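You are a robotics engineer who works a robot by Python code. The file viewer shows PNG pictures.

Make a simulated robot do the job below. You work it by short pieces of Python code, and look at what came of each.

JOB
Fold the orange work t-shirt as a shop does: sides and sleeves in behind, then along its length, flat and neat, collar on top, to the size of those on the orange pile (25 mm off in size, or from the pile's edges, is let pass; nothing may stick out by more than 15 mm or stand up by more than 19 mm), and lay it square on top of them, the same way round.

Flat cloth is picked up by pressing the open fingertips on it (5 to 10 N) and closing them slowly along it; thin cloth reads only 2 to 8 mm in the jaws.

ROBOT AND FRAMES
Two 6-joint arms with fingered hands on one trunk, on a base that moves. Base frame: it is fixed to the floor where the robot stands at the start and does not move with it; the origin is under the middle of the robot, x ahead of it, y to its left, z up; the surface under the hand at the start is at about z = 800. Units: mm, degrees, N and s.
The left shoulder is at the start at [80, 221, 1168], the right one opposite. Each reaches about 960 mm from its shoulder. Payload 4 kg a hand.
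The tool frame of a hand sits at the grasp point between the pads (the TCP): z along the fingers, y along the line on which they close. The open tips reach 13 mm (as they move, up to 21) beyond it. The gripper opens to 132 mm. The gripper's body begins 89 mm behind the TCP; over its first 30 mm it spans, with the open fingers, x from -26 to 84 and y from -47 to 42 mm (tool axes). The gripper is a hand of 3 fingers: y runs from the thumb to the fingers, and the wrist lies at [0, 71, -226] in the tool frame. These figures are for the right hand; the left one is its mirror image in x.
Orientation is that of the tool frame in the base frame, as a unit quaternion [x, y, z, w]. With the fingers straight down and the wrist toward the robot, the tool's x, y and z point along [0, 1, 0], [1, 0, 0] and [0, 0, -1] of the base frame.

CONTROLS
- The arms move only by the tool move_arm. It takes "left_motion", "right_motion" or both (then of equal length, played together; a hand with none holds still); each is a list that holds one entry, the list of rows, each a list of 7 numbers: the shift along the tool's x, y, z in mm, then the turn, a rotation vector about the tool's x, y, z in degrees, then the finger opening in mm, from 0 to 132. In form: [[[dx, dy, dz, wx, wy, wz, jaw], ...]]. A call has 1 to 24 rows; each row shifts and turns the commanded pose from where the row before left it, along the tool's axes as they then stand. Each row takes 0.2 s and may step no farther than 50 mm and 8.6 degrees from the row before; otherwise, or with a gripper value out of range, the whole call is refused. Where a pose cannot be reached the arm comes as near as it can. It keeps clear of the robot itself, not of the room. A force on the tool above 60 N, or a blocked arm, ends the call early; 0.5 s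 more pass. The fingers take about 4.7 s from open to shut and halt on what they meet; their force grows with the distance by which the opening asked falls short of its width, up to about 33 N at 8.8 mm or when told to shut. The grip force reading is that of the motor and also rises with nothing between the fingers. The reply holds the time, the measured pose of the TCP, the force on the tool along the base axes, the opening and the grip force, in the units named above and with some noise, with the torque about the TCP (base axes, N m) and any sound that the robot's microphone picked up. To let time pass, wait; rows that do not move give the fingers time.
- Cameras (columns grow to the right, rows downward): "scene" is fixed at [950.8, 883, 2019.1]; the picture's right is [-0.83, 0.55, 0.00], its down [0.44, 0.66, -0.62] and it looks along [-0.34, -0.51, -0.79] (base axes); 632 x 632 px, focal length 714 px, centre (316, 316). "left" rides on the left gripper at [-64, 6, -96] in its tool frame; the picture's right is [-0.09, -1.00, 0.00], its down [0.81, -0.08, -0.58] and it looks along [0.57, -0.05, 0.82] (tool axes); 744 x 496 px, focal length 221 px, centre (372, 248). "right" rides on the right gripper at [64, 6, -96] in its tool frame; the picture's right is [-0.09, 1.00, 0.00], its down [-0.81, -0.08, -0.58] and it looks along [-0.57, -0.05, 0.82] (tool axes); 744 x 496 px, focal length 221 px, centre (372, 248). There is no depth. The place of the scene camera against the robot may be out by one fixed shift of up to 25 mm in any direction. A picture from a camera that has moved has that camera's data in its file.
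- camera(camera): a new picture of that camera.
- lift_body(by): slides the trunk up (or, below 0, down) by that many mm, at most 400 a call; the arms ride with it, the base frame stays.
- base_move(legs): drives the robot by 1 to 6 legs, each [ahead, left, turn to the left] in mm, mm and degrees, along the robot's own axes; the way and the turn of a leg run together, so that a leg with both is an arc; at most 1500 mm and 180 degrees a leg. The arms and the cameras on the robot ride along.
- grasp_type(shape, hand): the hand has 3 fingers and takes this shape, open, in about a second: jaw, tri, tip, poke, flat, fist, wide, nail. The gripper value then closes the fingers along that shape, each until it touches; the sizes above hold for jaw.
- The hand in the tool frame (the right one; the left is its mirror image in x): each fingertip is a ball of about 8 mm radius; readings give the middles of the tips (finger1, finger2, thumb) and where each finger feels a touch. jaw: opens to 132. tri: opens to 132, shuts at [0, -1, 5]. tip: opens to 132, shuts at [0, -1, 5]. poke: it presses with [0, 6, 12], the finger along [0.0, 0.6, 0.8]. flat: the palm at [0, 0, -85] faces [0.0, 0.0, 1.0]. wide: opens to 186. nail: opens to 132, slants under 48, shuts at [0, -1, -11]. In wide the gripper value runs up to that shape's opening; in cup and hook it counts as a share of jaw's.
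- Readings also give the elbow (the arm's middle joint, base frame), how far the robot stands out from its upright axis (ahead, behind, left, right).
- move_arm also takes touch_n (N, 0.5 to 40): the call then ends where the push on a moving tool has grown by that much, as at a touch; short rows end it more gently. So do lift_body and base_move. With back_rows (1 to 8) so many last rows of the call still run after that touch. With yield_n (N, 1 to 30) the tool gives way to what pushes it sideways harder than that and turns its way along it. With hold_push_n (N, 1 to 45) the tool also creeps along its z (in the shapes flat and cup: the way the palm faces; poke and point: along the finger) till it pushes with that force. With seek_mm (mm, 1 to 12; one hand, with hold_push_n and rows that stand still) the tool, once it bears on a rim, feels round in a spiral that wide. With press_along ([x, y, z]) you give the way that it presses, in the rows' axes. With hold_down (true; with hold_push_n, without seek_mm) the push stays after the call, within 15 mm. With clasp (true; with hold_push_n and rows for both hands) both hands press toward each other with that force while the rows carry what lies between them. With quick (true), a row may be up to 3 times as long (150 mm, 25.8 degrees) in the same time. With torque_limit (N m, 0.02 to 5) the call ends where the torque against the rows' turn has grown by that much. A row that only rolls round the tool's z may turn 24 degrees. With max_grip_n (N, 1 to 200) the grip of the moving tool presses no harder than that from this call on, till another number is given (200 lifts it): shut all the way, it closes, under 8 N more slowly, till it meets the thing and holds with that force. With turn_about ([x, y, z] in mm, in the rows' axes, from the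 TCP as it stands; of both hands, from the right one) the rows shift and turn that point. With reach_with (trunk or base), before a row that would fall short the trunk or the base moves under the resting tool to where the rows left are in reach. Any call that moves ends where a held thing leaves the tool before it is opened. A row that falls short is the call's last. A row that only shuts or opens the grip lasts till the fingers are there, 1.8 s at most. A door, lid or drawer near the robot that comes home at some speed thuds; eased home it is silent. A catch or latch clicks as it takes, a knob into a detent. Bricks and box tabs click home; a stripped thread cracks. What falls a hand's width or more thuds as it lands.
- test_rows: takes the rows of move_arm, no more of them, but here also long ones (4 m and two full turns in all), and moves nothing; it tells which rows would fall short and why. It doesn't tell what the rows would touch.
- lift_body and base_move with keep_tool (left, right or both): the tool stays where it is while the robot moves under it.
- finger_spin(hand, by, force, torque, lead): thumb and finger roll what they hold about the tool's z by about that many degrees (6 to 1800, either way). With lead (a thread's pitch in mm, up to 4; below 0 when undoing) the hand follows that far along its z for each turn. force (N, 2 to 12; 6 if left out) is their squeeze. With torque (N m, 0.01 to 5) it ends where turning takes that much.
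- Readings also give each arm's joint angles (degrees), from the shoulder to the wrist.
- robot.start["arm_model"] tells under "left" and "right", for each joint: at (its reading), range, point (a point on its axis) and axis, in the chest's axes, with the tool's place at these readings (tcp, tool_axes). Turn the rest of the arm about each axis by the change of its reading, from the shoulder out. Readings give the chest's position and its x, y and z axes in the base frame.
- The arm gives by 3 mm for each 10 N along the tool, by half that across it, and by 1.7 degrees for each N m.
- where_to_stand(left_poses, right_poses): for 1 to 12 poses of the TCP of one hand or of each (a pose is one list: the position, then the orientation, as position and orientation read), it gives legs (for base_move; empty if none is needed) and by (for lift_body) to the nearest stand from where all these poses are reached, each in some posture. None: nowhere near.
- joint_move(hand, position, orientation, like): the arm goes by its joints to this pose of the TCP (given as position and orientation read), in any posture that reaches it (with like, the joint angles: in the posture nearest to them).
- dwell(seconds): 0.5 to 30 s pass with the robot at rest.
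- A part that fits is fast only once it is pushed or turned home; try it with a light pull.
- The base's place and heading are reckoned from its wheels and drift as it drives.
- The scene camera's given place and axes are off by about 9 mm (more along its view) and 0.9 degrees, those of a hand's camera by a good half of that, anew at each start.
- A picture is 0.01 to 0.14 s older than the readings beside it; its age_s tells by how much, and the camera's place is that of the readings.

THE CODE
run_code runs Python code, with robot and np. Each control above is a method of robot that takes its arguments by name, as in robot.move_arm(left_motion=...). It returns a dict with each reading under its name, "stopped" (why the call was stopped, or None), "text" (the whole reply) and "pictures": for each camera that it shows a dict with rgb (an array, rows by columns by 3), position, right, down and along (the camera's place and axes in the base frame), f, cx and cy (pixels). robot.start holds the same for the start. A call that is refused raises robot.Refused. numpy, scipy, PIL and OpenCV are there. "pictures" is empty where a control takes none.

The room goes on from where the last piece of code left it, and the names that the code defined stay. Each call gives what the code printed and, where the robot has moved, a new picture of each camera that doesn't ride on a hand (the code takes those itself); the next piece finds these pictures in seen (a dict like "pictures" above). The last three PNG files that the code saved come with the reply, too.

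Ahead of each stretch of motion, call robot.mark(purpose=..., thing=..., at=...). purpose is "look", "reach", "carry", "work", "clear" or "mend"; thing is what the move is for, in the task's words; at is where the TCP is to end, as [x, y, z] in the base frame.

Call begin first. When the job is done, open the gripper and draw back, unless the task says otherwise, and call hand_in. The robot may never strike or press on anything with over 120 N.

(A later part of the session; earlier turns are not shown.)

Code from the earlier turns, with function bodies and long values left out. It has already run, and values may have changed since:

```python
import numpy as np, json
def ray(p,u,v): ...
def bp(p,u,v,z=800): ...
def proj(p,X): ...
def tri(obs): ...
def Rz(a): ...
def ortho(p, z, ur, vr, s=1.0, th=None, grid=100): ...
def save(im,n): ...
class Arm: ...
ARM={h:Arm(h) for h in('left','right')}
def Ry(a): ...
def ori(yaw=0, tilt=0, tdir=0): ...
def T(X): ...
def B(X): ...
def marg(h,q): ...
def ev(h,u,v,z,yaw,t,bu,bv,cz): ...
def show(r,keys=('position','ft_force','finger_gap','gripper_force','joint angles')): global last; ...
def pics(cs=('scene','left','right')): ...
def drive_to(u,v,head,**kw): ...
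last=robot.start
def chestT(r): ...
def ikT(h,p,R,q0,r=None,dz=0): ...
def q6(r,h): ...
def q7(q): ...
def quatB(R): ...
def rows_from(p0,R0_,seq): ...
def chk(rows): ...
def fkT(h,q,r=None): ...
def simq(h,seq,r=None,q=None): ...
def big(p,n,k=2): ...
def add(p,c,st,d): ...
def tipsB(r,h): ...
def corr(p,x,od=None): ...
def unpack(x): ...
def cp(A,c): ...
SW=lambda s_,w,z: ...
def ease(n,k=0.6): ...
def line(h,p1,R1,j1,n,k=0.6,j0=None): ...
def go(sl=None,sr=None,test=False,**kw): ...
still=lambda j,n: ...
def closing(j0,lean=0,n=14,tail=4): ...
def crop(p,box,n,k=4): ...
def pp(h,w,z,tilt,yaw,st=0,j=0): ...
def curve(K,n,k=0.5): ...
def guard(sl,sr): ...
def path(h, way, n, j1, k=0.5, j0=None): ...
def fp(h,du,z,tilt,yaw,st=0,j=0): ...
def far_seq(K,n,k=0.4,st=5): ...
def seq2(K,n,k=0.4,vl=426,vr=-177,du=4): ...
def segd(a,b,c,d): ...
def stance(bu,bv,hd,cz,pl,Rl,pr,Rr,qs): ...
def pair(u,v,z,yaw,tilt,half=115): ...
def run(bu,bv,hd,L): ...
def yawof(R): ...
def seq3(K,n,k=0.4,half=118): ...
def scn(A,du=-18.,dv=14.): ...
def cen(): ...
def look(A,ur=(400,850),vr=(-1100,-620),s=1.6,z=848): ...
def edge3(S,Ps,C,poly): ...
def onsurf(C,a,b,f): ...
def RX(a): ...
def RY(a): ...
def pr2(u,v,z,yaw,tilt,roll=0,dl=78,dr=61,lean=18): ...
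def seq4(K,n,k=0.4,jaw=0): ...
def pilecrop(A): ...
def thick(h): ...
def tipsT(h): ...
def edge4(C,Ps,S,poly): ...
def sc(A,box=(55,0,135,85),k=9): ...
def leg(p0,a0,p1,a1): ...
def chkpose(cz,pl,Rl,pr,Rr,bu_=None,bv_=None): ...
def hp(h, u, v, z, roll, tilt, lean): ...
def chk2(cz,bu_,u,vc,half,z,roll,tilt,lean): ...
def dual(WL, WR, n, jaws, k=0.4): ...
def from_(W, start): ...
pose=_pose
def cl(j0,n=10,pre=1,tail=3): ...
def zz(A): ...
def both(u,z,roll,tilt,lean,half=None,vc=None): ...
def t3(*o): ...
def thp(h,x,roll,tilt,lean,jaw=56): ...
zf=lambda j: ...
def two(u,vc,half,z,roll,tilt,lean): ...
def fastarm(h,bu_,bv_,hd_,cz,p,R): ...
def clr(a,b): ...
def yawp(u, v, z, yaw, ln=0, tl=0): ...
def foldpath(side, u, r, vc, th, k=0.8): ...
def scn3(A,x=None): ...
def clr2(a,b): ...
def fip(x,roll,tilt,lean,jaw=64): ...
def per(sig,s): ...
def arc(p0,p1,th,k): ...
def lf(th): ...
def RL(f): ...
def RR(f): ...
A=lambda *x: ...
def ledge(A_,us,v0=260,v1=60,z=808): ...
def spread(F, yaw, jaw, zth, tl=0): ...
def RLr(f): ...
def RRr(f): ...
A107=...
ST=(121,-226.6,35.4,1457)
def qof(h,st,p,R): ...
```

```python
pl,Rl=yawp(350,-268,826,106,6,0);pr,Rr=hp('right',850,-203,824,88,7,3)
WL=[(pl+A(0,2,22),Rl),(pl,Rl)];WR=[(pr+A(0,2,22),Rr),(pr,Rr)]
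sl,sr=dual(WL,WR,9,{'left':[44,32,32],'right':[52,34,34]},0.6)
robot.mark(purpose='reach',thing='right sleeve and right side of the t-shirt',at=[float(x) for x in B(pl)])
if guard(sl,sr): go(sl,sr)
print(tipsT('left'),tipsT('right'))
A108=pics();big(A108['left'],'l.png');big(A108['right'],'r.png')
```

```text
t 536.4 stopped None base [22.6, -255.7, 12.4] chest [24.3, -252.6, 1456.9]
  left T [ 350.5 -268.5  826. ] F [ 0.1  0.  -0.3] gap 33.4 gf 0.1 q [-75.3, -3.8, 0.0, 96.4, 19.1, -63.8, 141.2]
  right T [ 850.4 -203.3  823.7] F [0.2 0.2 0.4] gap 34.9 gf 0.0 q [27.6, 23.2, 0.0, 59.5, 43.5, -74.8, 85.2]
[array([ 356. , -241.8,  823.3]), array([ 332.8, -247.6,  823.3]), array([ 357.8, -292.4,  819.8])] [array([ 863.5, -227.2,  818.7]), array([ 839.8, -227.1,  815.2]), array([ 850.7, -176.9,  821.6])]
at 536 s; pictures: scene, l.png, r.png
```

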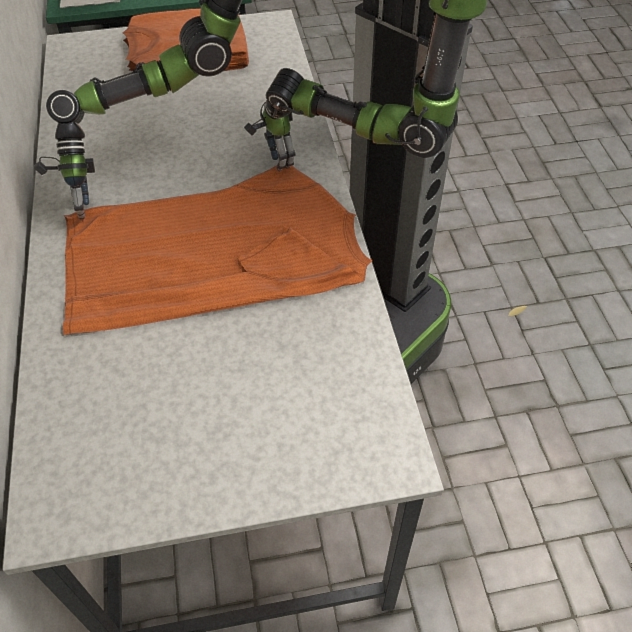

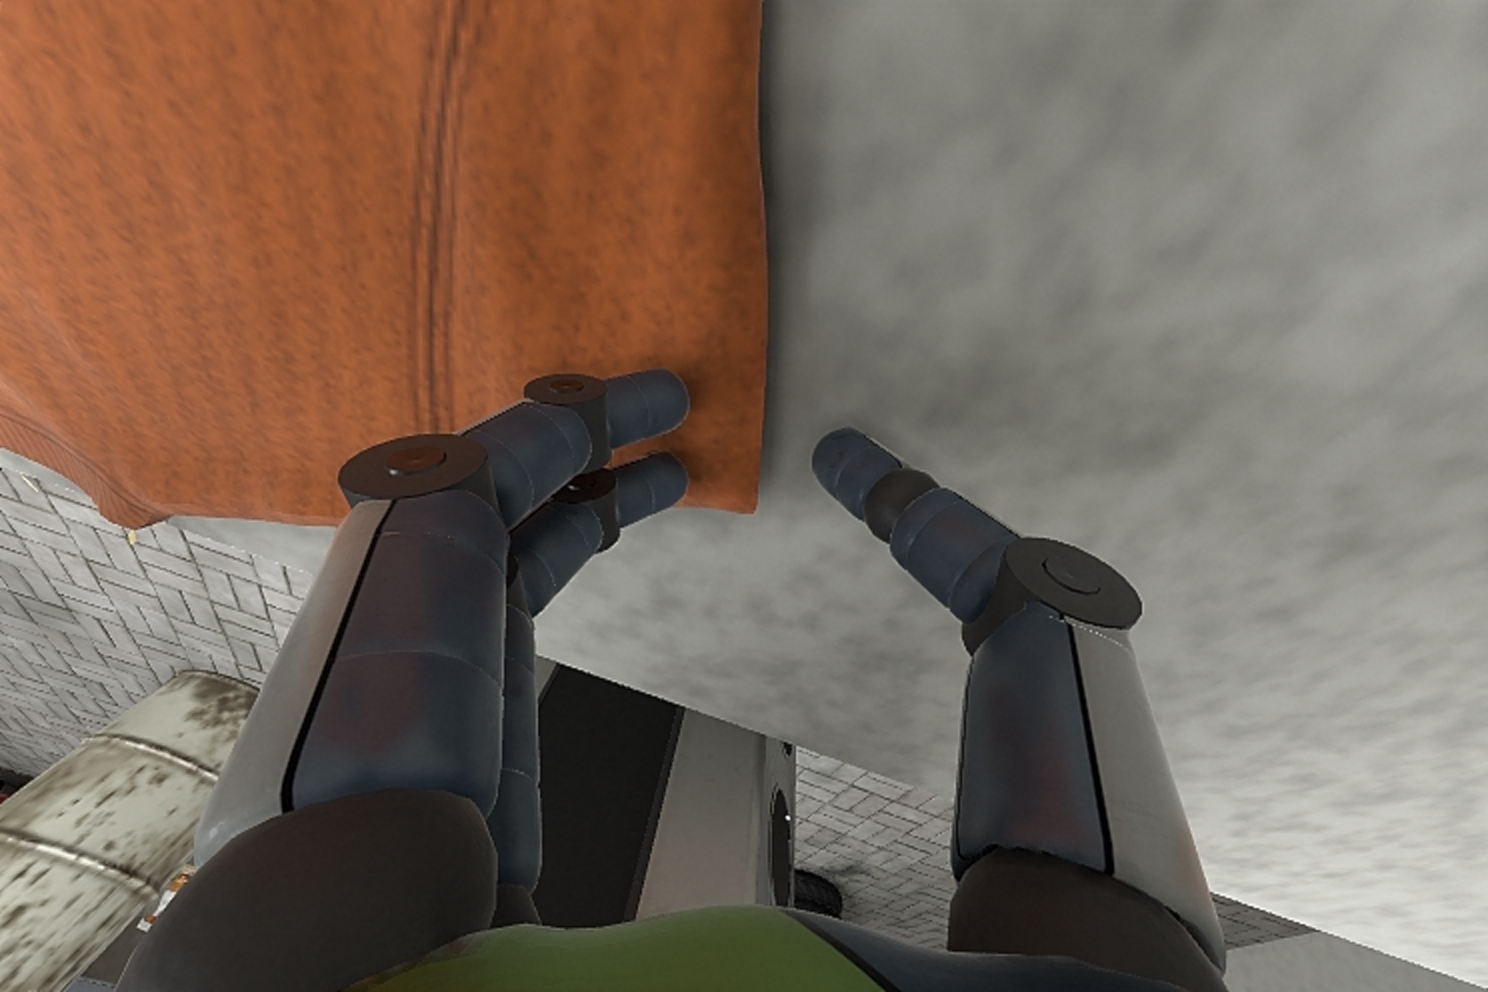

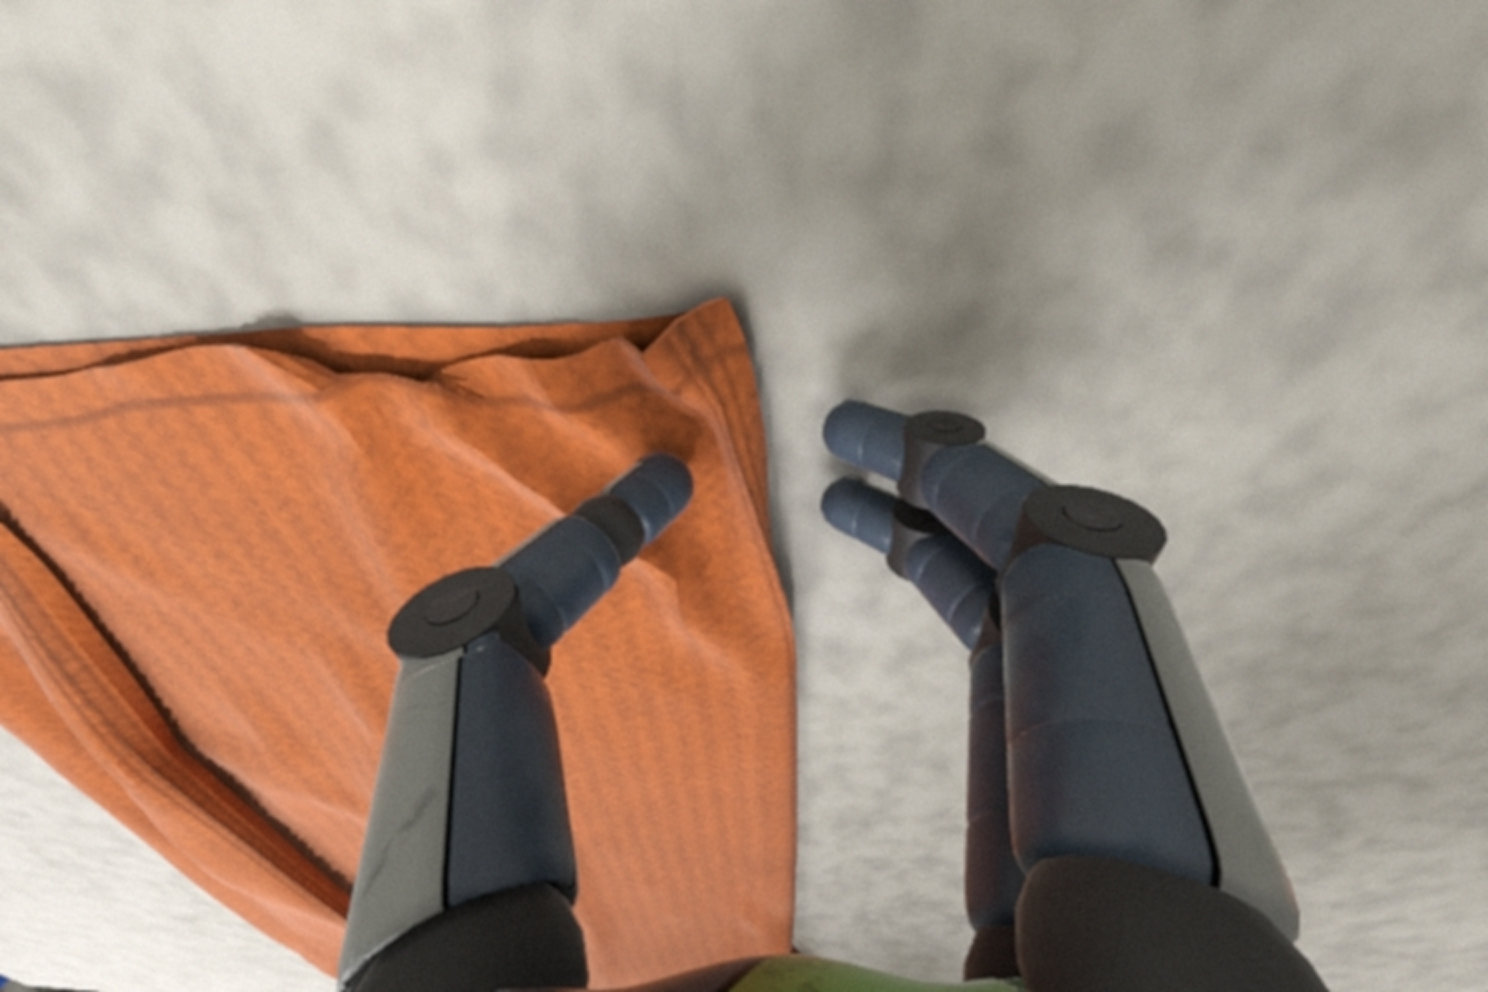

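```python
robot.mark(purpose='work',thing='right sleeve and right side of the t-shirt',at=[float(x) for x in B([350,-268,814])])
r=robot.move_arm(left_motion=cl(32,9,4,4),right_motion=cl(34,9,4,4),hold_push_n=6);show(r)
print(thick('left'),thick('right'));print(tipsT('left'),tipsT('right'))
A109=pics();big(A109['left'],'l.png');big(A109['right'],'r.png')
print(ledge(A109,range(240,900,50)))
print(ledge(A109,range(260,900,40),-330,-100))
```

```text
t 542.7 stopped None base [22.6, -255.7, 12.4] chest [22.7, -251.9, 1457.0]
  left T [ 350.7 -266.9  814.3] F [0.1 1.7 6.1] gap 9.0 gf 32.9 q [-75.0, -3.7, 0.0, 94.3, 19.6, -62.0, 140.1]
  right T [ 851.8 -203.   813.4] F [-0.6 -1.4  5.9] gap 6.6 gf 33.5 q [27.6, 24.3, 0.0, 55.7, 43.9, -73.0, 83.4]
[(np.float64(-11.6), 2.4), (np.float64(11.8), 1.0)] [(np.float64(11.7), -1.7), (np.float64(-12.2), 0.2)]
[array([ 359.7, -256.1,  812.1]), array([ 337.5, -263.7,  812.2]), array([ 351.9, -272.8,  812.6])] [array([ 863.9, -207.2,  811.8]), array([ 840. , -209.3,  810.3]), array([ 852.2, -199.1,  813.5])]
240:150.0 290:154.5 340:163.5 390:163.0 440:163.5 490:166.5 540:169.0 590:170.5 640:173.0 690:173.5 740:174.5 790:174.5 840:171.0 890:166.5
260:-171.5 300:-241.0 340:-245.0 380:-275.5 420:-259.5 460:-240.0 500:-223.5 540:-217.0 580:-216.0 620:-216.0 660:-214.5 700:-215.0 740:-214.0 780:-218.0 820:-215.5 860:-196.5
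at 543 s; pictures: scene, l.png, r.png
```

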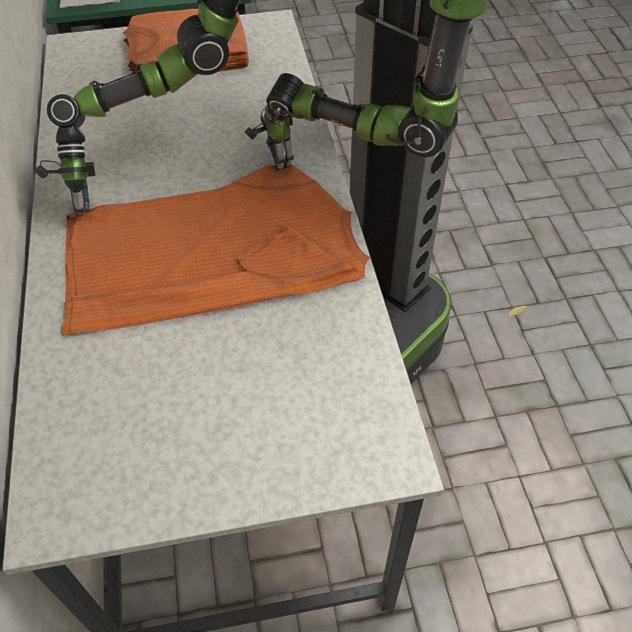

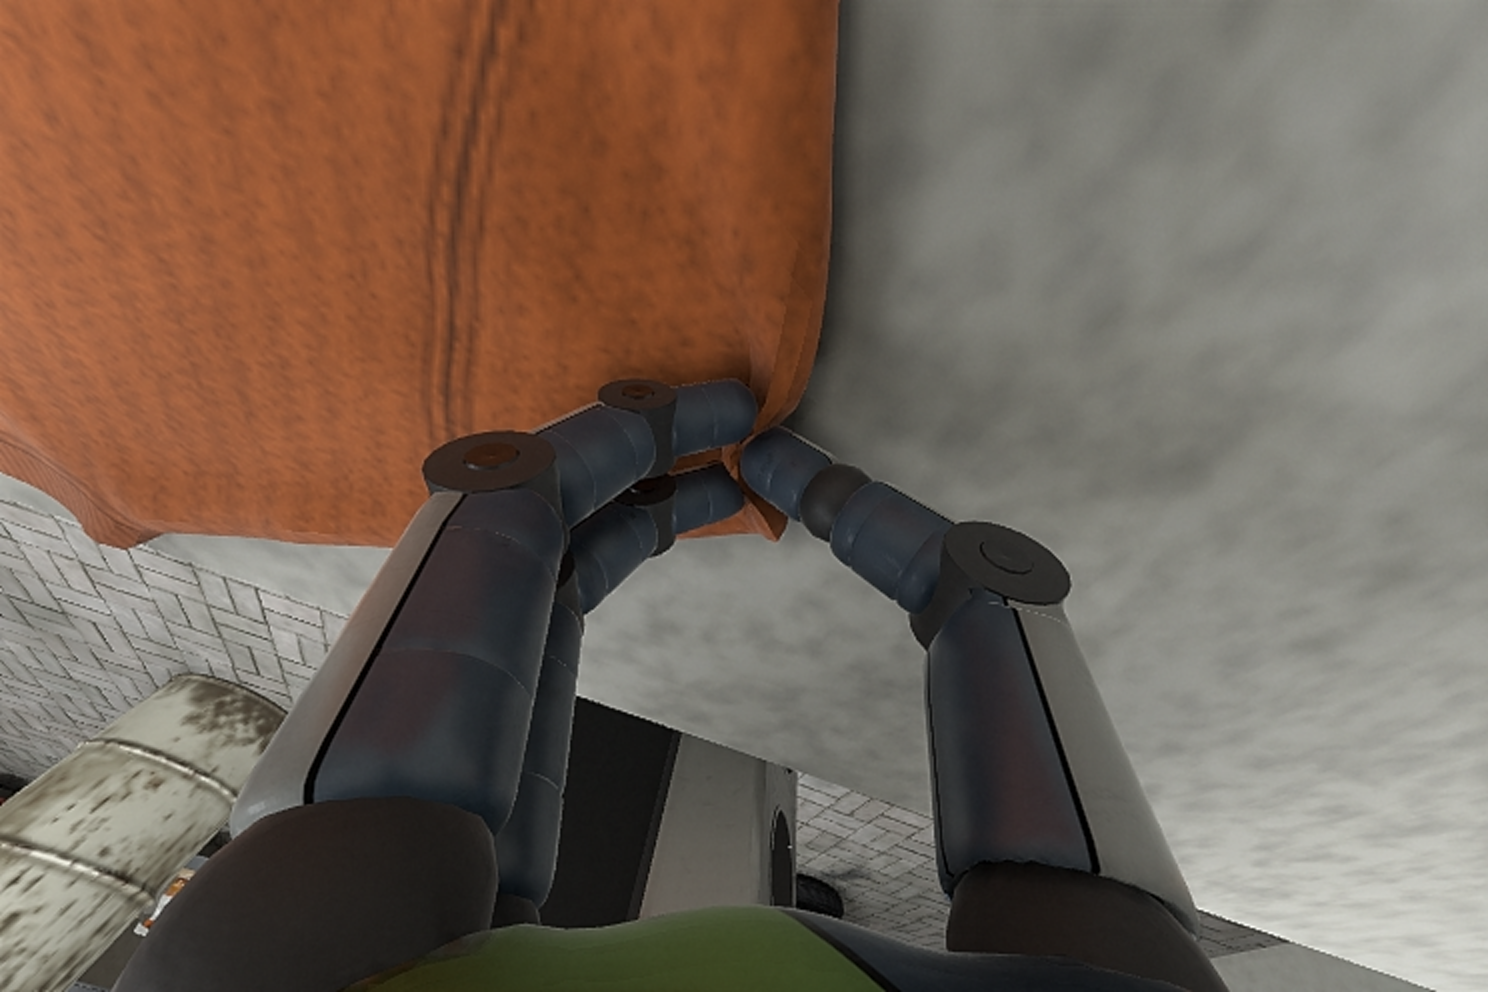

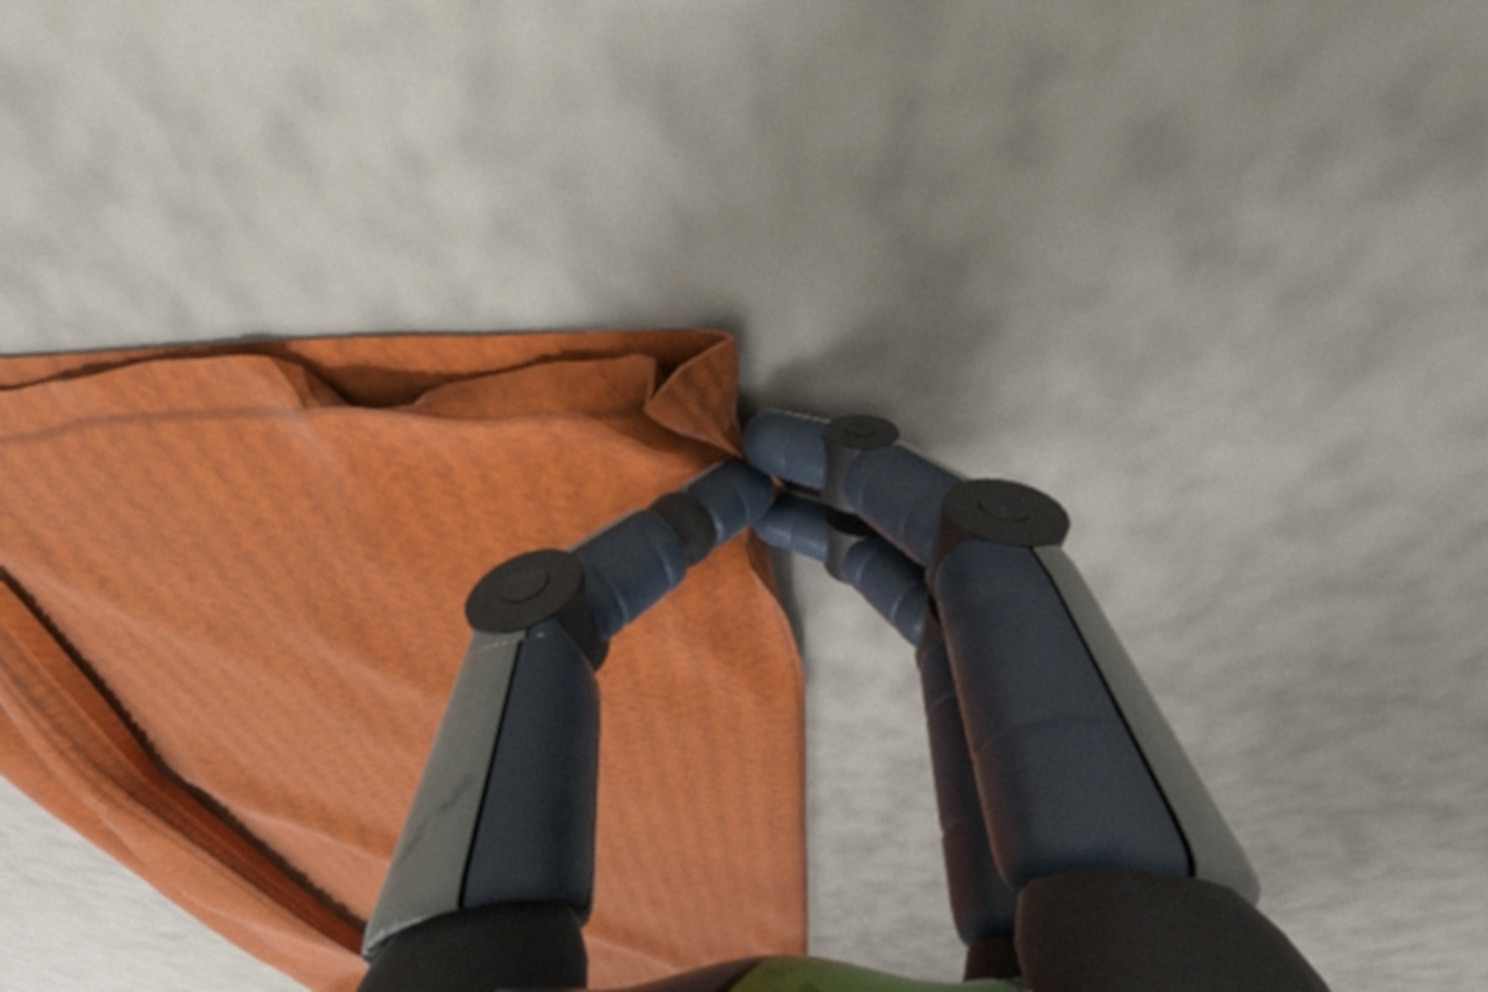

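```python
PN0=pose(last,'left')[0];PF0=pose(last,'right')[0]
PN1=A(351,12,836);PF1=A(851,-28,832)
def RLr(f): return yawp(0,0,0,106-14*f,6-16*f,18*f)[1]
def RRr(f): return hp('right',0,0,0,88-3*f,7+17*f,3-11*f)[1]
def fp(th,k=0.58):
    f=(1-np.cos(np.radians(th)))/2
    return (arc(PN0,PN1,th,k),RLr(f)),(arc(PF0,PF1,th,k+.04),RRr(f))
W=[fp(t) for t in(12,25,40,55,70,85)]
sl,sr=dual([w[0] for w in W],[w[1] for w in W],14,0,0.4)
robot.mark(purpose='work',thing='right side and sleeve of the t-shirt',at=[float(x) for x in B(PN1)])
if guard(sl,sr): go(sl,sr)
print(thick('left'),thick('right'))
A110=pics();big(A110['left'],'l.png');big(A110['right'],'r.png')
save(ortho(scn3(A110),808,(150,980),(-380,300),1.3,grid=50),'o.png')
print(ledge(A110,range(240,900,50)))
```

```text
t 546.1 stopped None base [22.6, -255.7, 12.4] chest [24.1, -251.7, 1456.9]
  left T [ 350.1 -139.3  902. ] F [-0.6  0.5 -1.1] gap 8.8 gf 33.4 q [-50.7, -18.4, 0.0, 120.3, 35.9, -77.5, 111.7]
  right T [ 850.3 -122.9  873.7] F [ 1.2  0.2 -0.4] gap 5.4 gf 15.0 q [15.9, 20.5, 0.0, 72.0, 33.3, -69.9, 96.8]
[(np.float64(-12.2), 2.6), (np.float64(11.8), 1.0)] [(np.float64(11.7), -0.3), (np.float64(-12.0), 0.1)]
240:150.0 290:154.0 340:163.5 390:163.0 440:163.5 490:166.0 540:168.5 590:170.5 640:173.0 690:174.0 740:174.5 790:174.5 840:171.5 890:167.0
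at 546 s; pictures: scene, l.png, r.png, o.png
```

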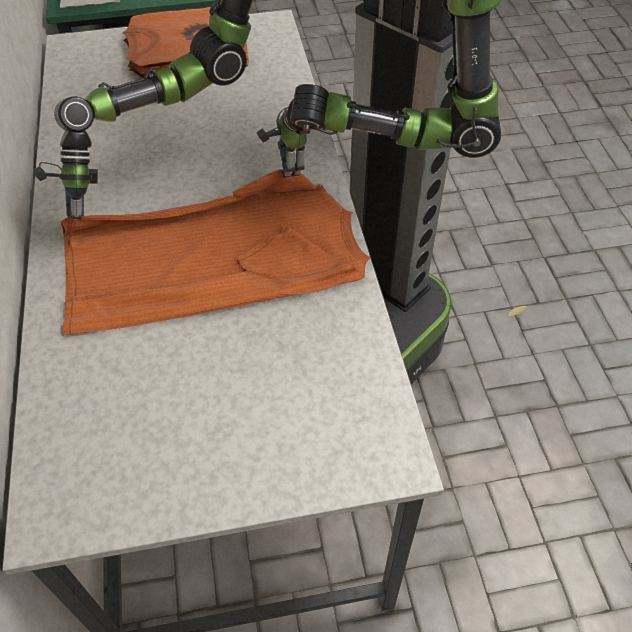

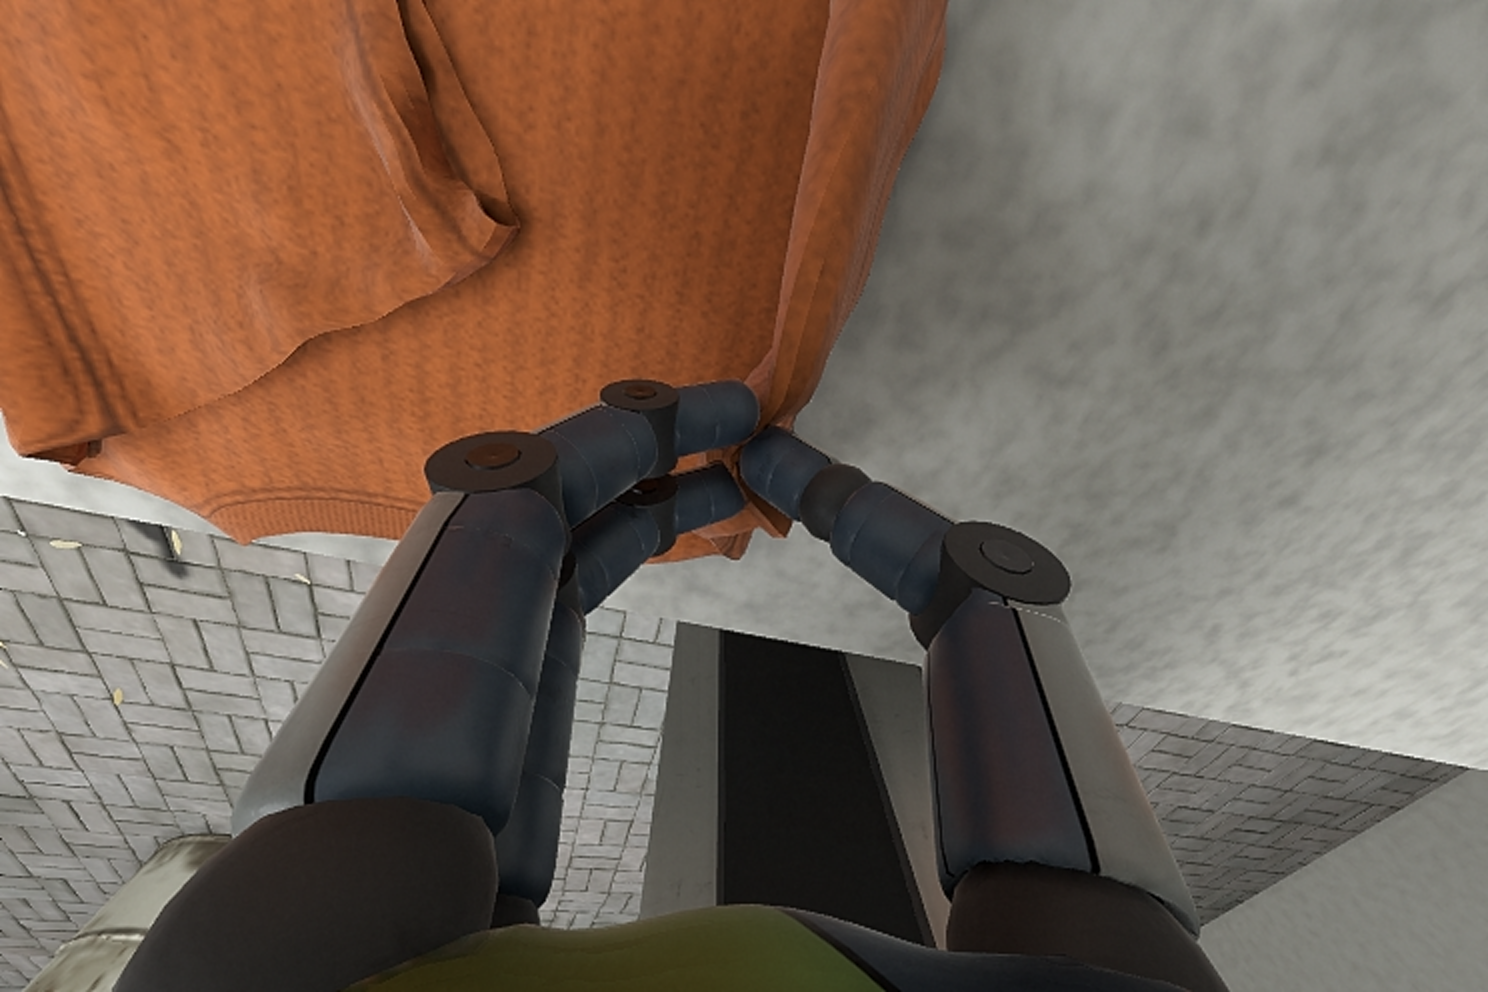

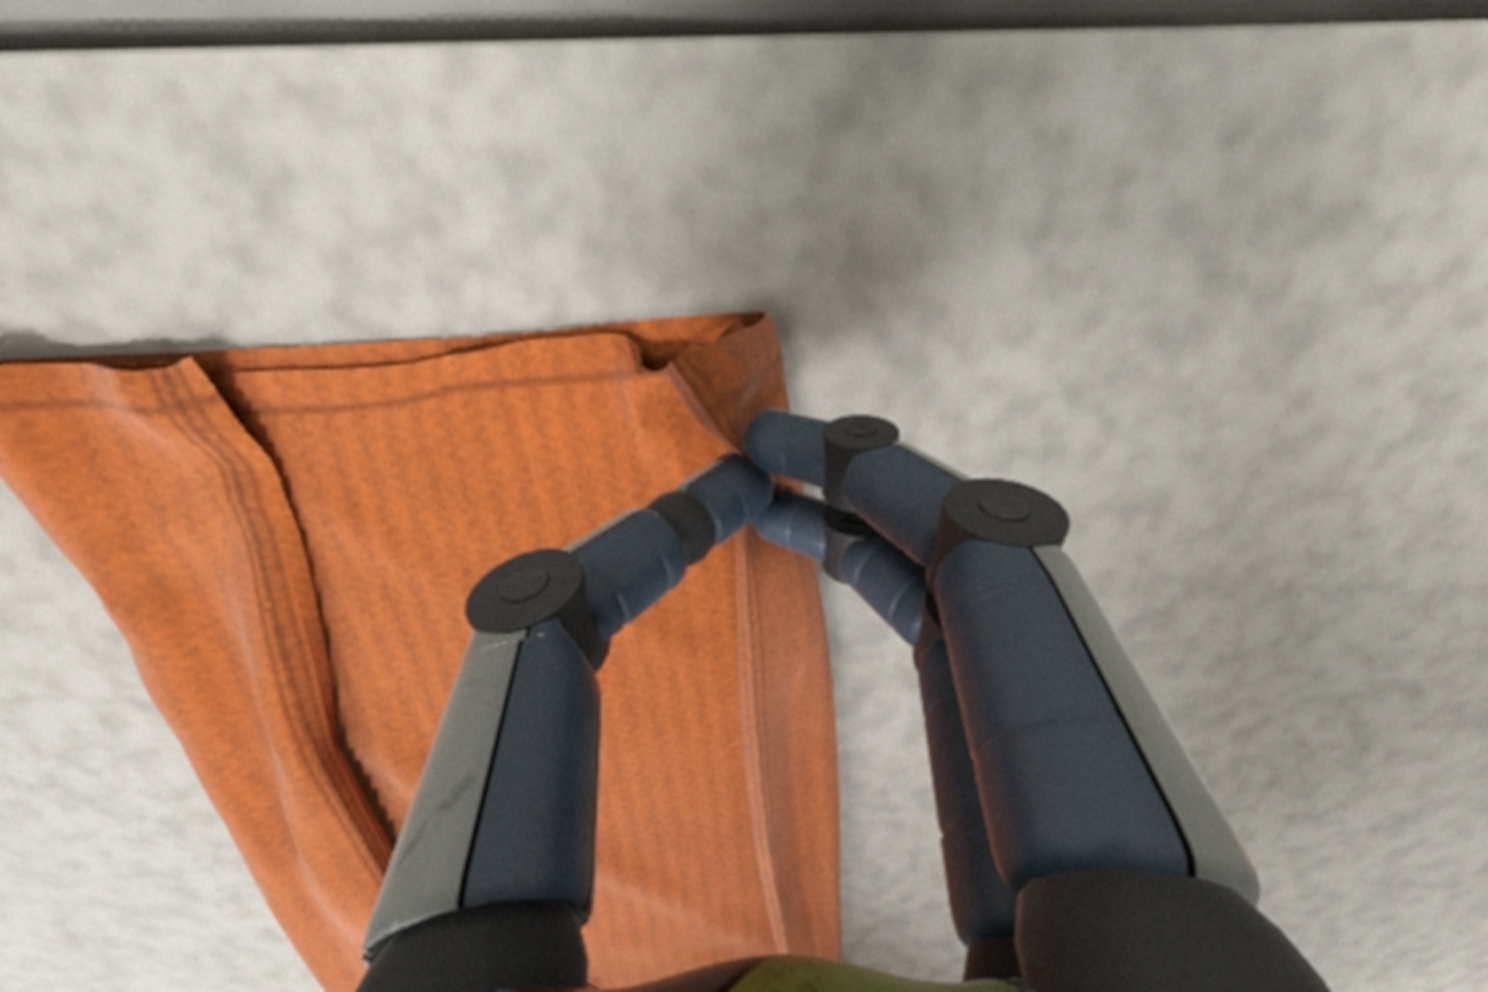

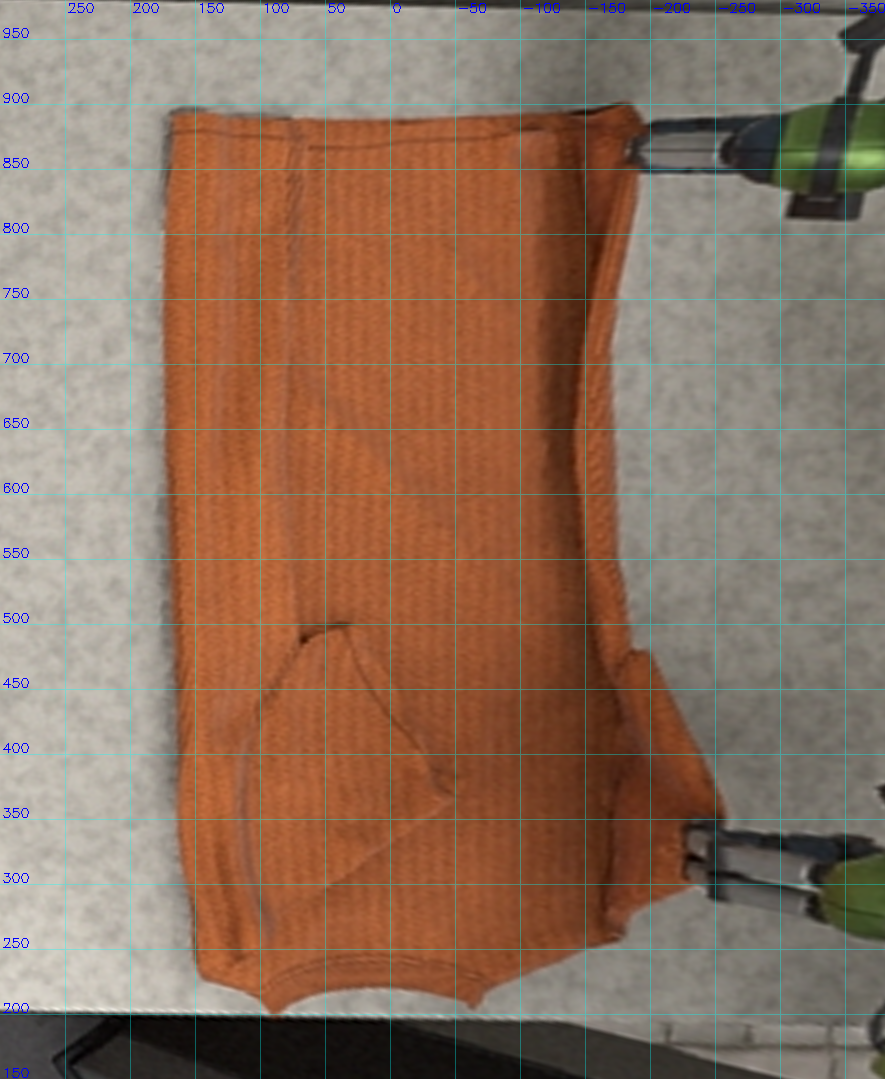

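```python
PN1=A(346,12,838);PF1=A(854,-28,834)
W=[fp(t) for t in(100,115,130,145,160,172,180)]
sl,sr=dual([w[0] for w in W],[w[1] for w in W],15,0,0.4)
if guard(sl,sr): go(sl,sr)
print(thick('left'),thick('right'))
A111=pics();big(A111['left'],'l.png');big(A111['right'],'r.png')
save(ortho(scn3(A111),808,(150,980),(-380,300),1.3,grid=50),'o.png')
print(ledge(A111,range(240,900,50)));print(ledge(A111,range(240,900,40),-330,-50))
```

```text
t 550.4 stopped None base [22.6, -255.7, 12.4] chest [24.2, -250.9, 1456.9]
  left T [346.4  12.2 837.2] F [-1.8  1.5 -0.5] gap 8.6 gf 32.6 q [-7.7, -19.5, 0.0, 106.8, 51.9, -97.4, 57.8]
  right T [854.2 -27.4 833.9] F [ 1.9  0.2 -0.1] gap 5.4 gf 14.3 q [2.8, 27.1, 0.0, 54.1, 21.7, -49.2, 102.3]
[(np.float64(-12.2), 2.3), (np.float64(11.6), 1.8)] [(np.float64(12.3), 1.6), (np.float64(-12.0), 0.1)]
240:150.0 290:154.5 340:163.5 390:162.5 440:164.0 490:166.5 540:169.0 590:170.5 640:173.0 690:174.0 740:174.5 790:174.5 840:171.0 890:167.0
240:None 280:None 320:None 360:-109.5 400:-124.0 440:-124.5 480:-124.0 520:-122.5 560:-121.5 600:-121.0 640:-120.5 680:-120.0 720:-118.5 760:-117.0 800:-116.0 840:None 880:None
at 550 s; pictures: scene, l.png, r.png, o.png
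```

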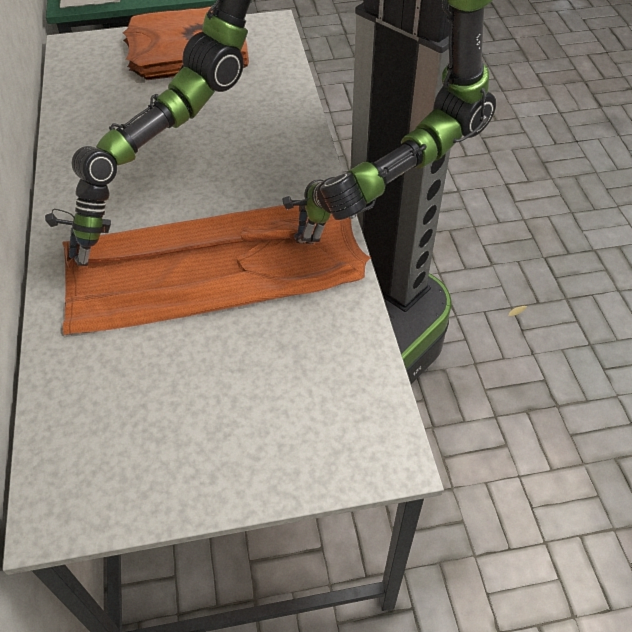

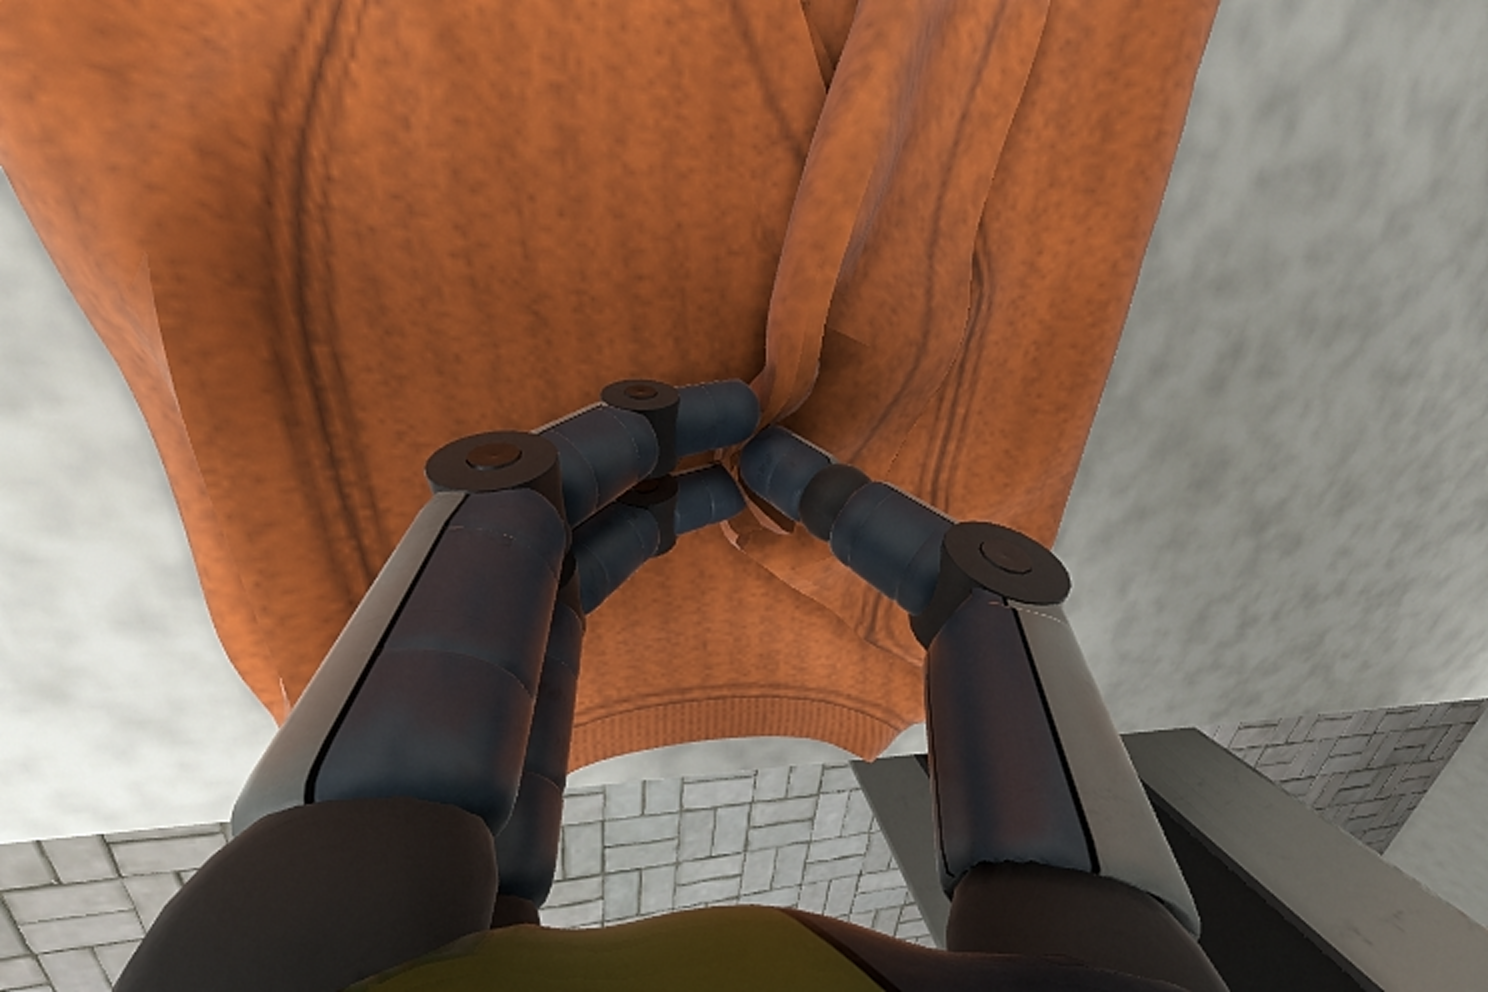

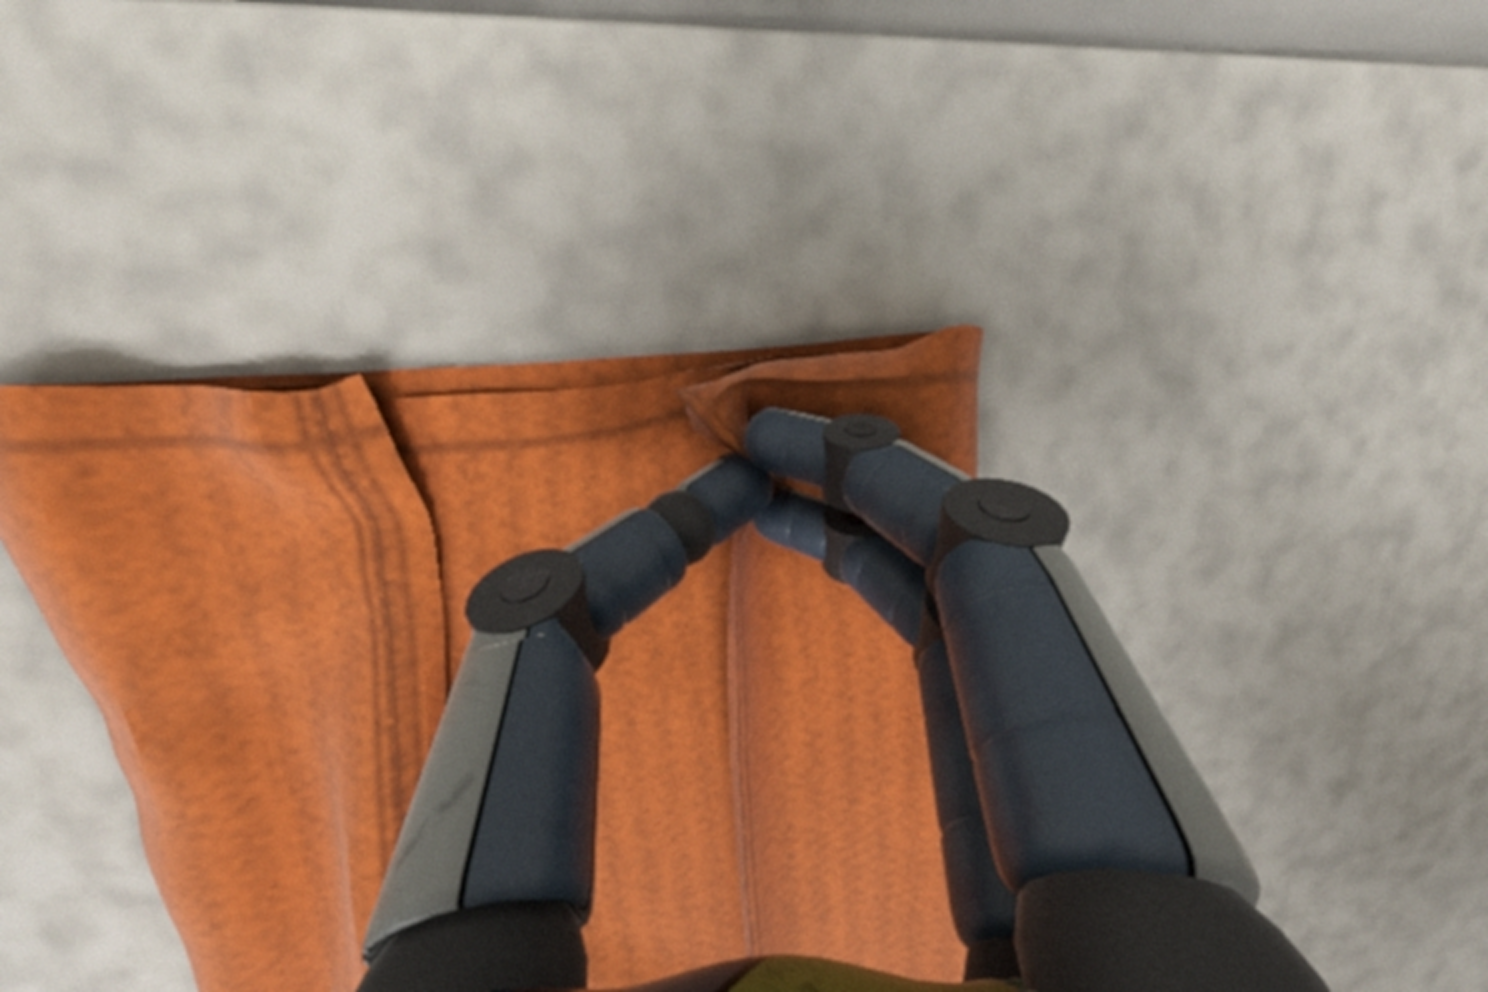

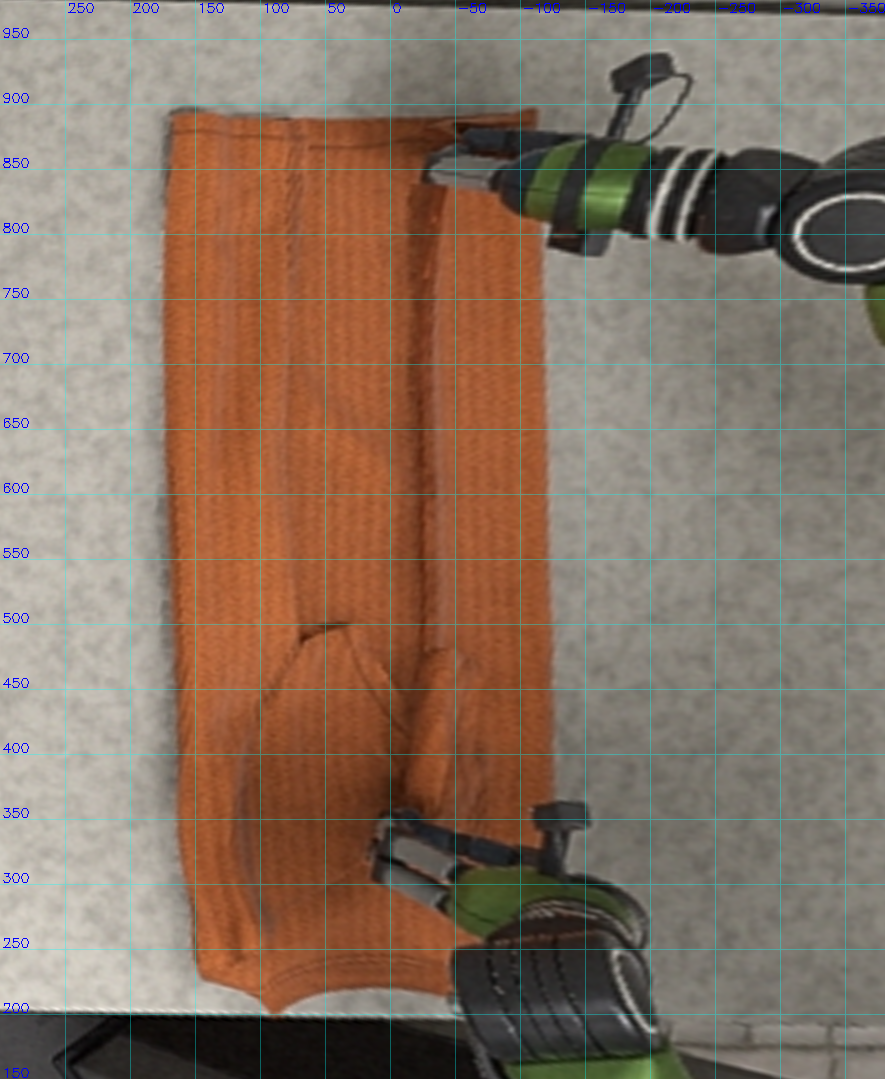

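```python
save(ortho(cp(A111,'left'),810,(180,460),(-180,200),3,grid=20),'o.png')
save(ortho(cp(A111,'right'),809,(640,940),(-180,200),3,grid=20),'o2.png')
```

```text
at 550 s; pictures: o.png, o2.png
```

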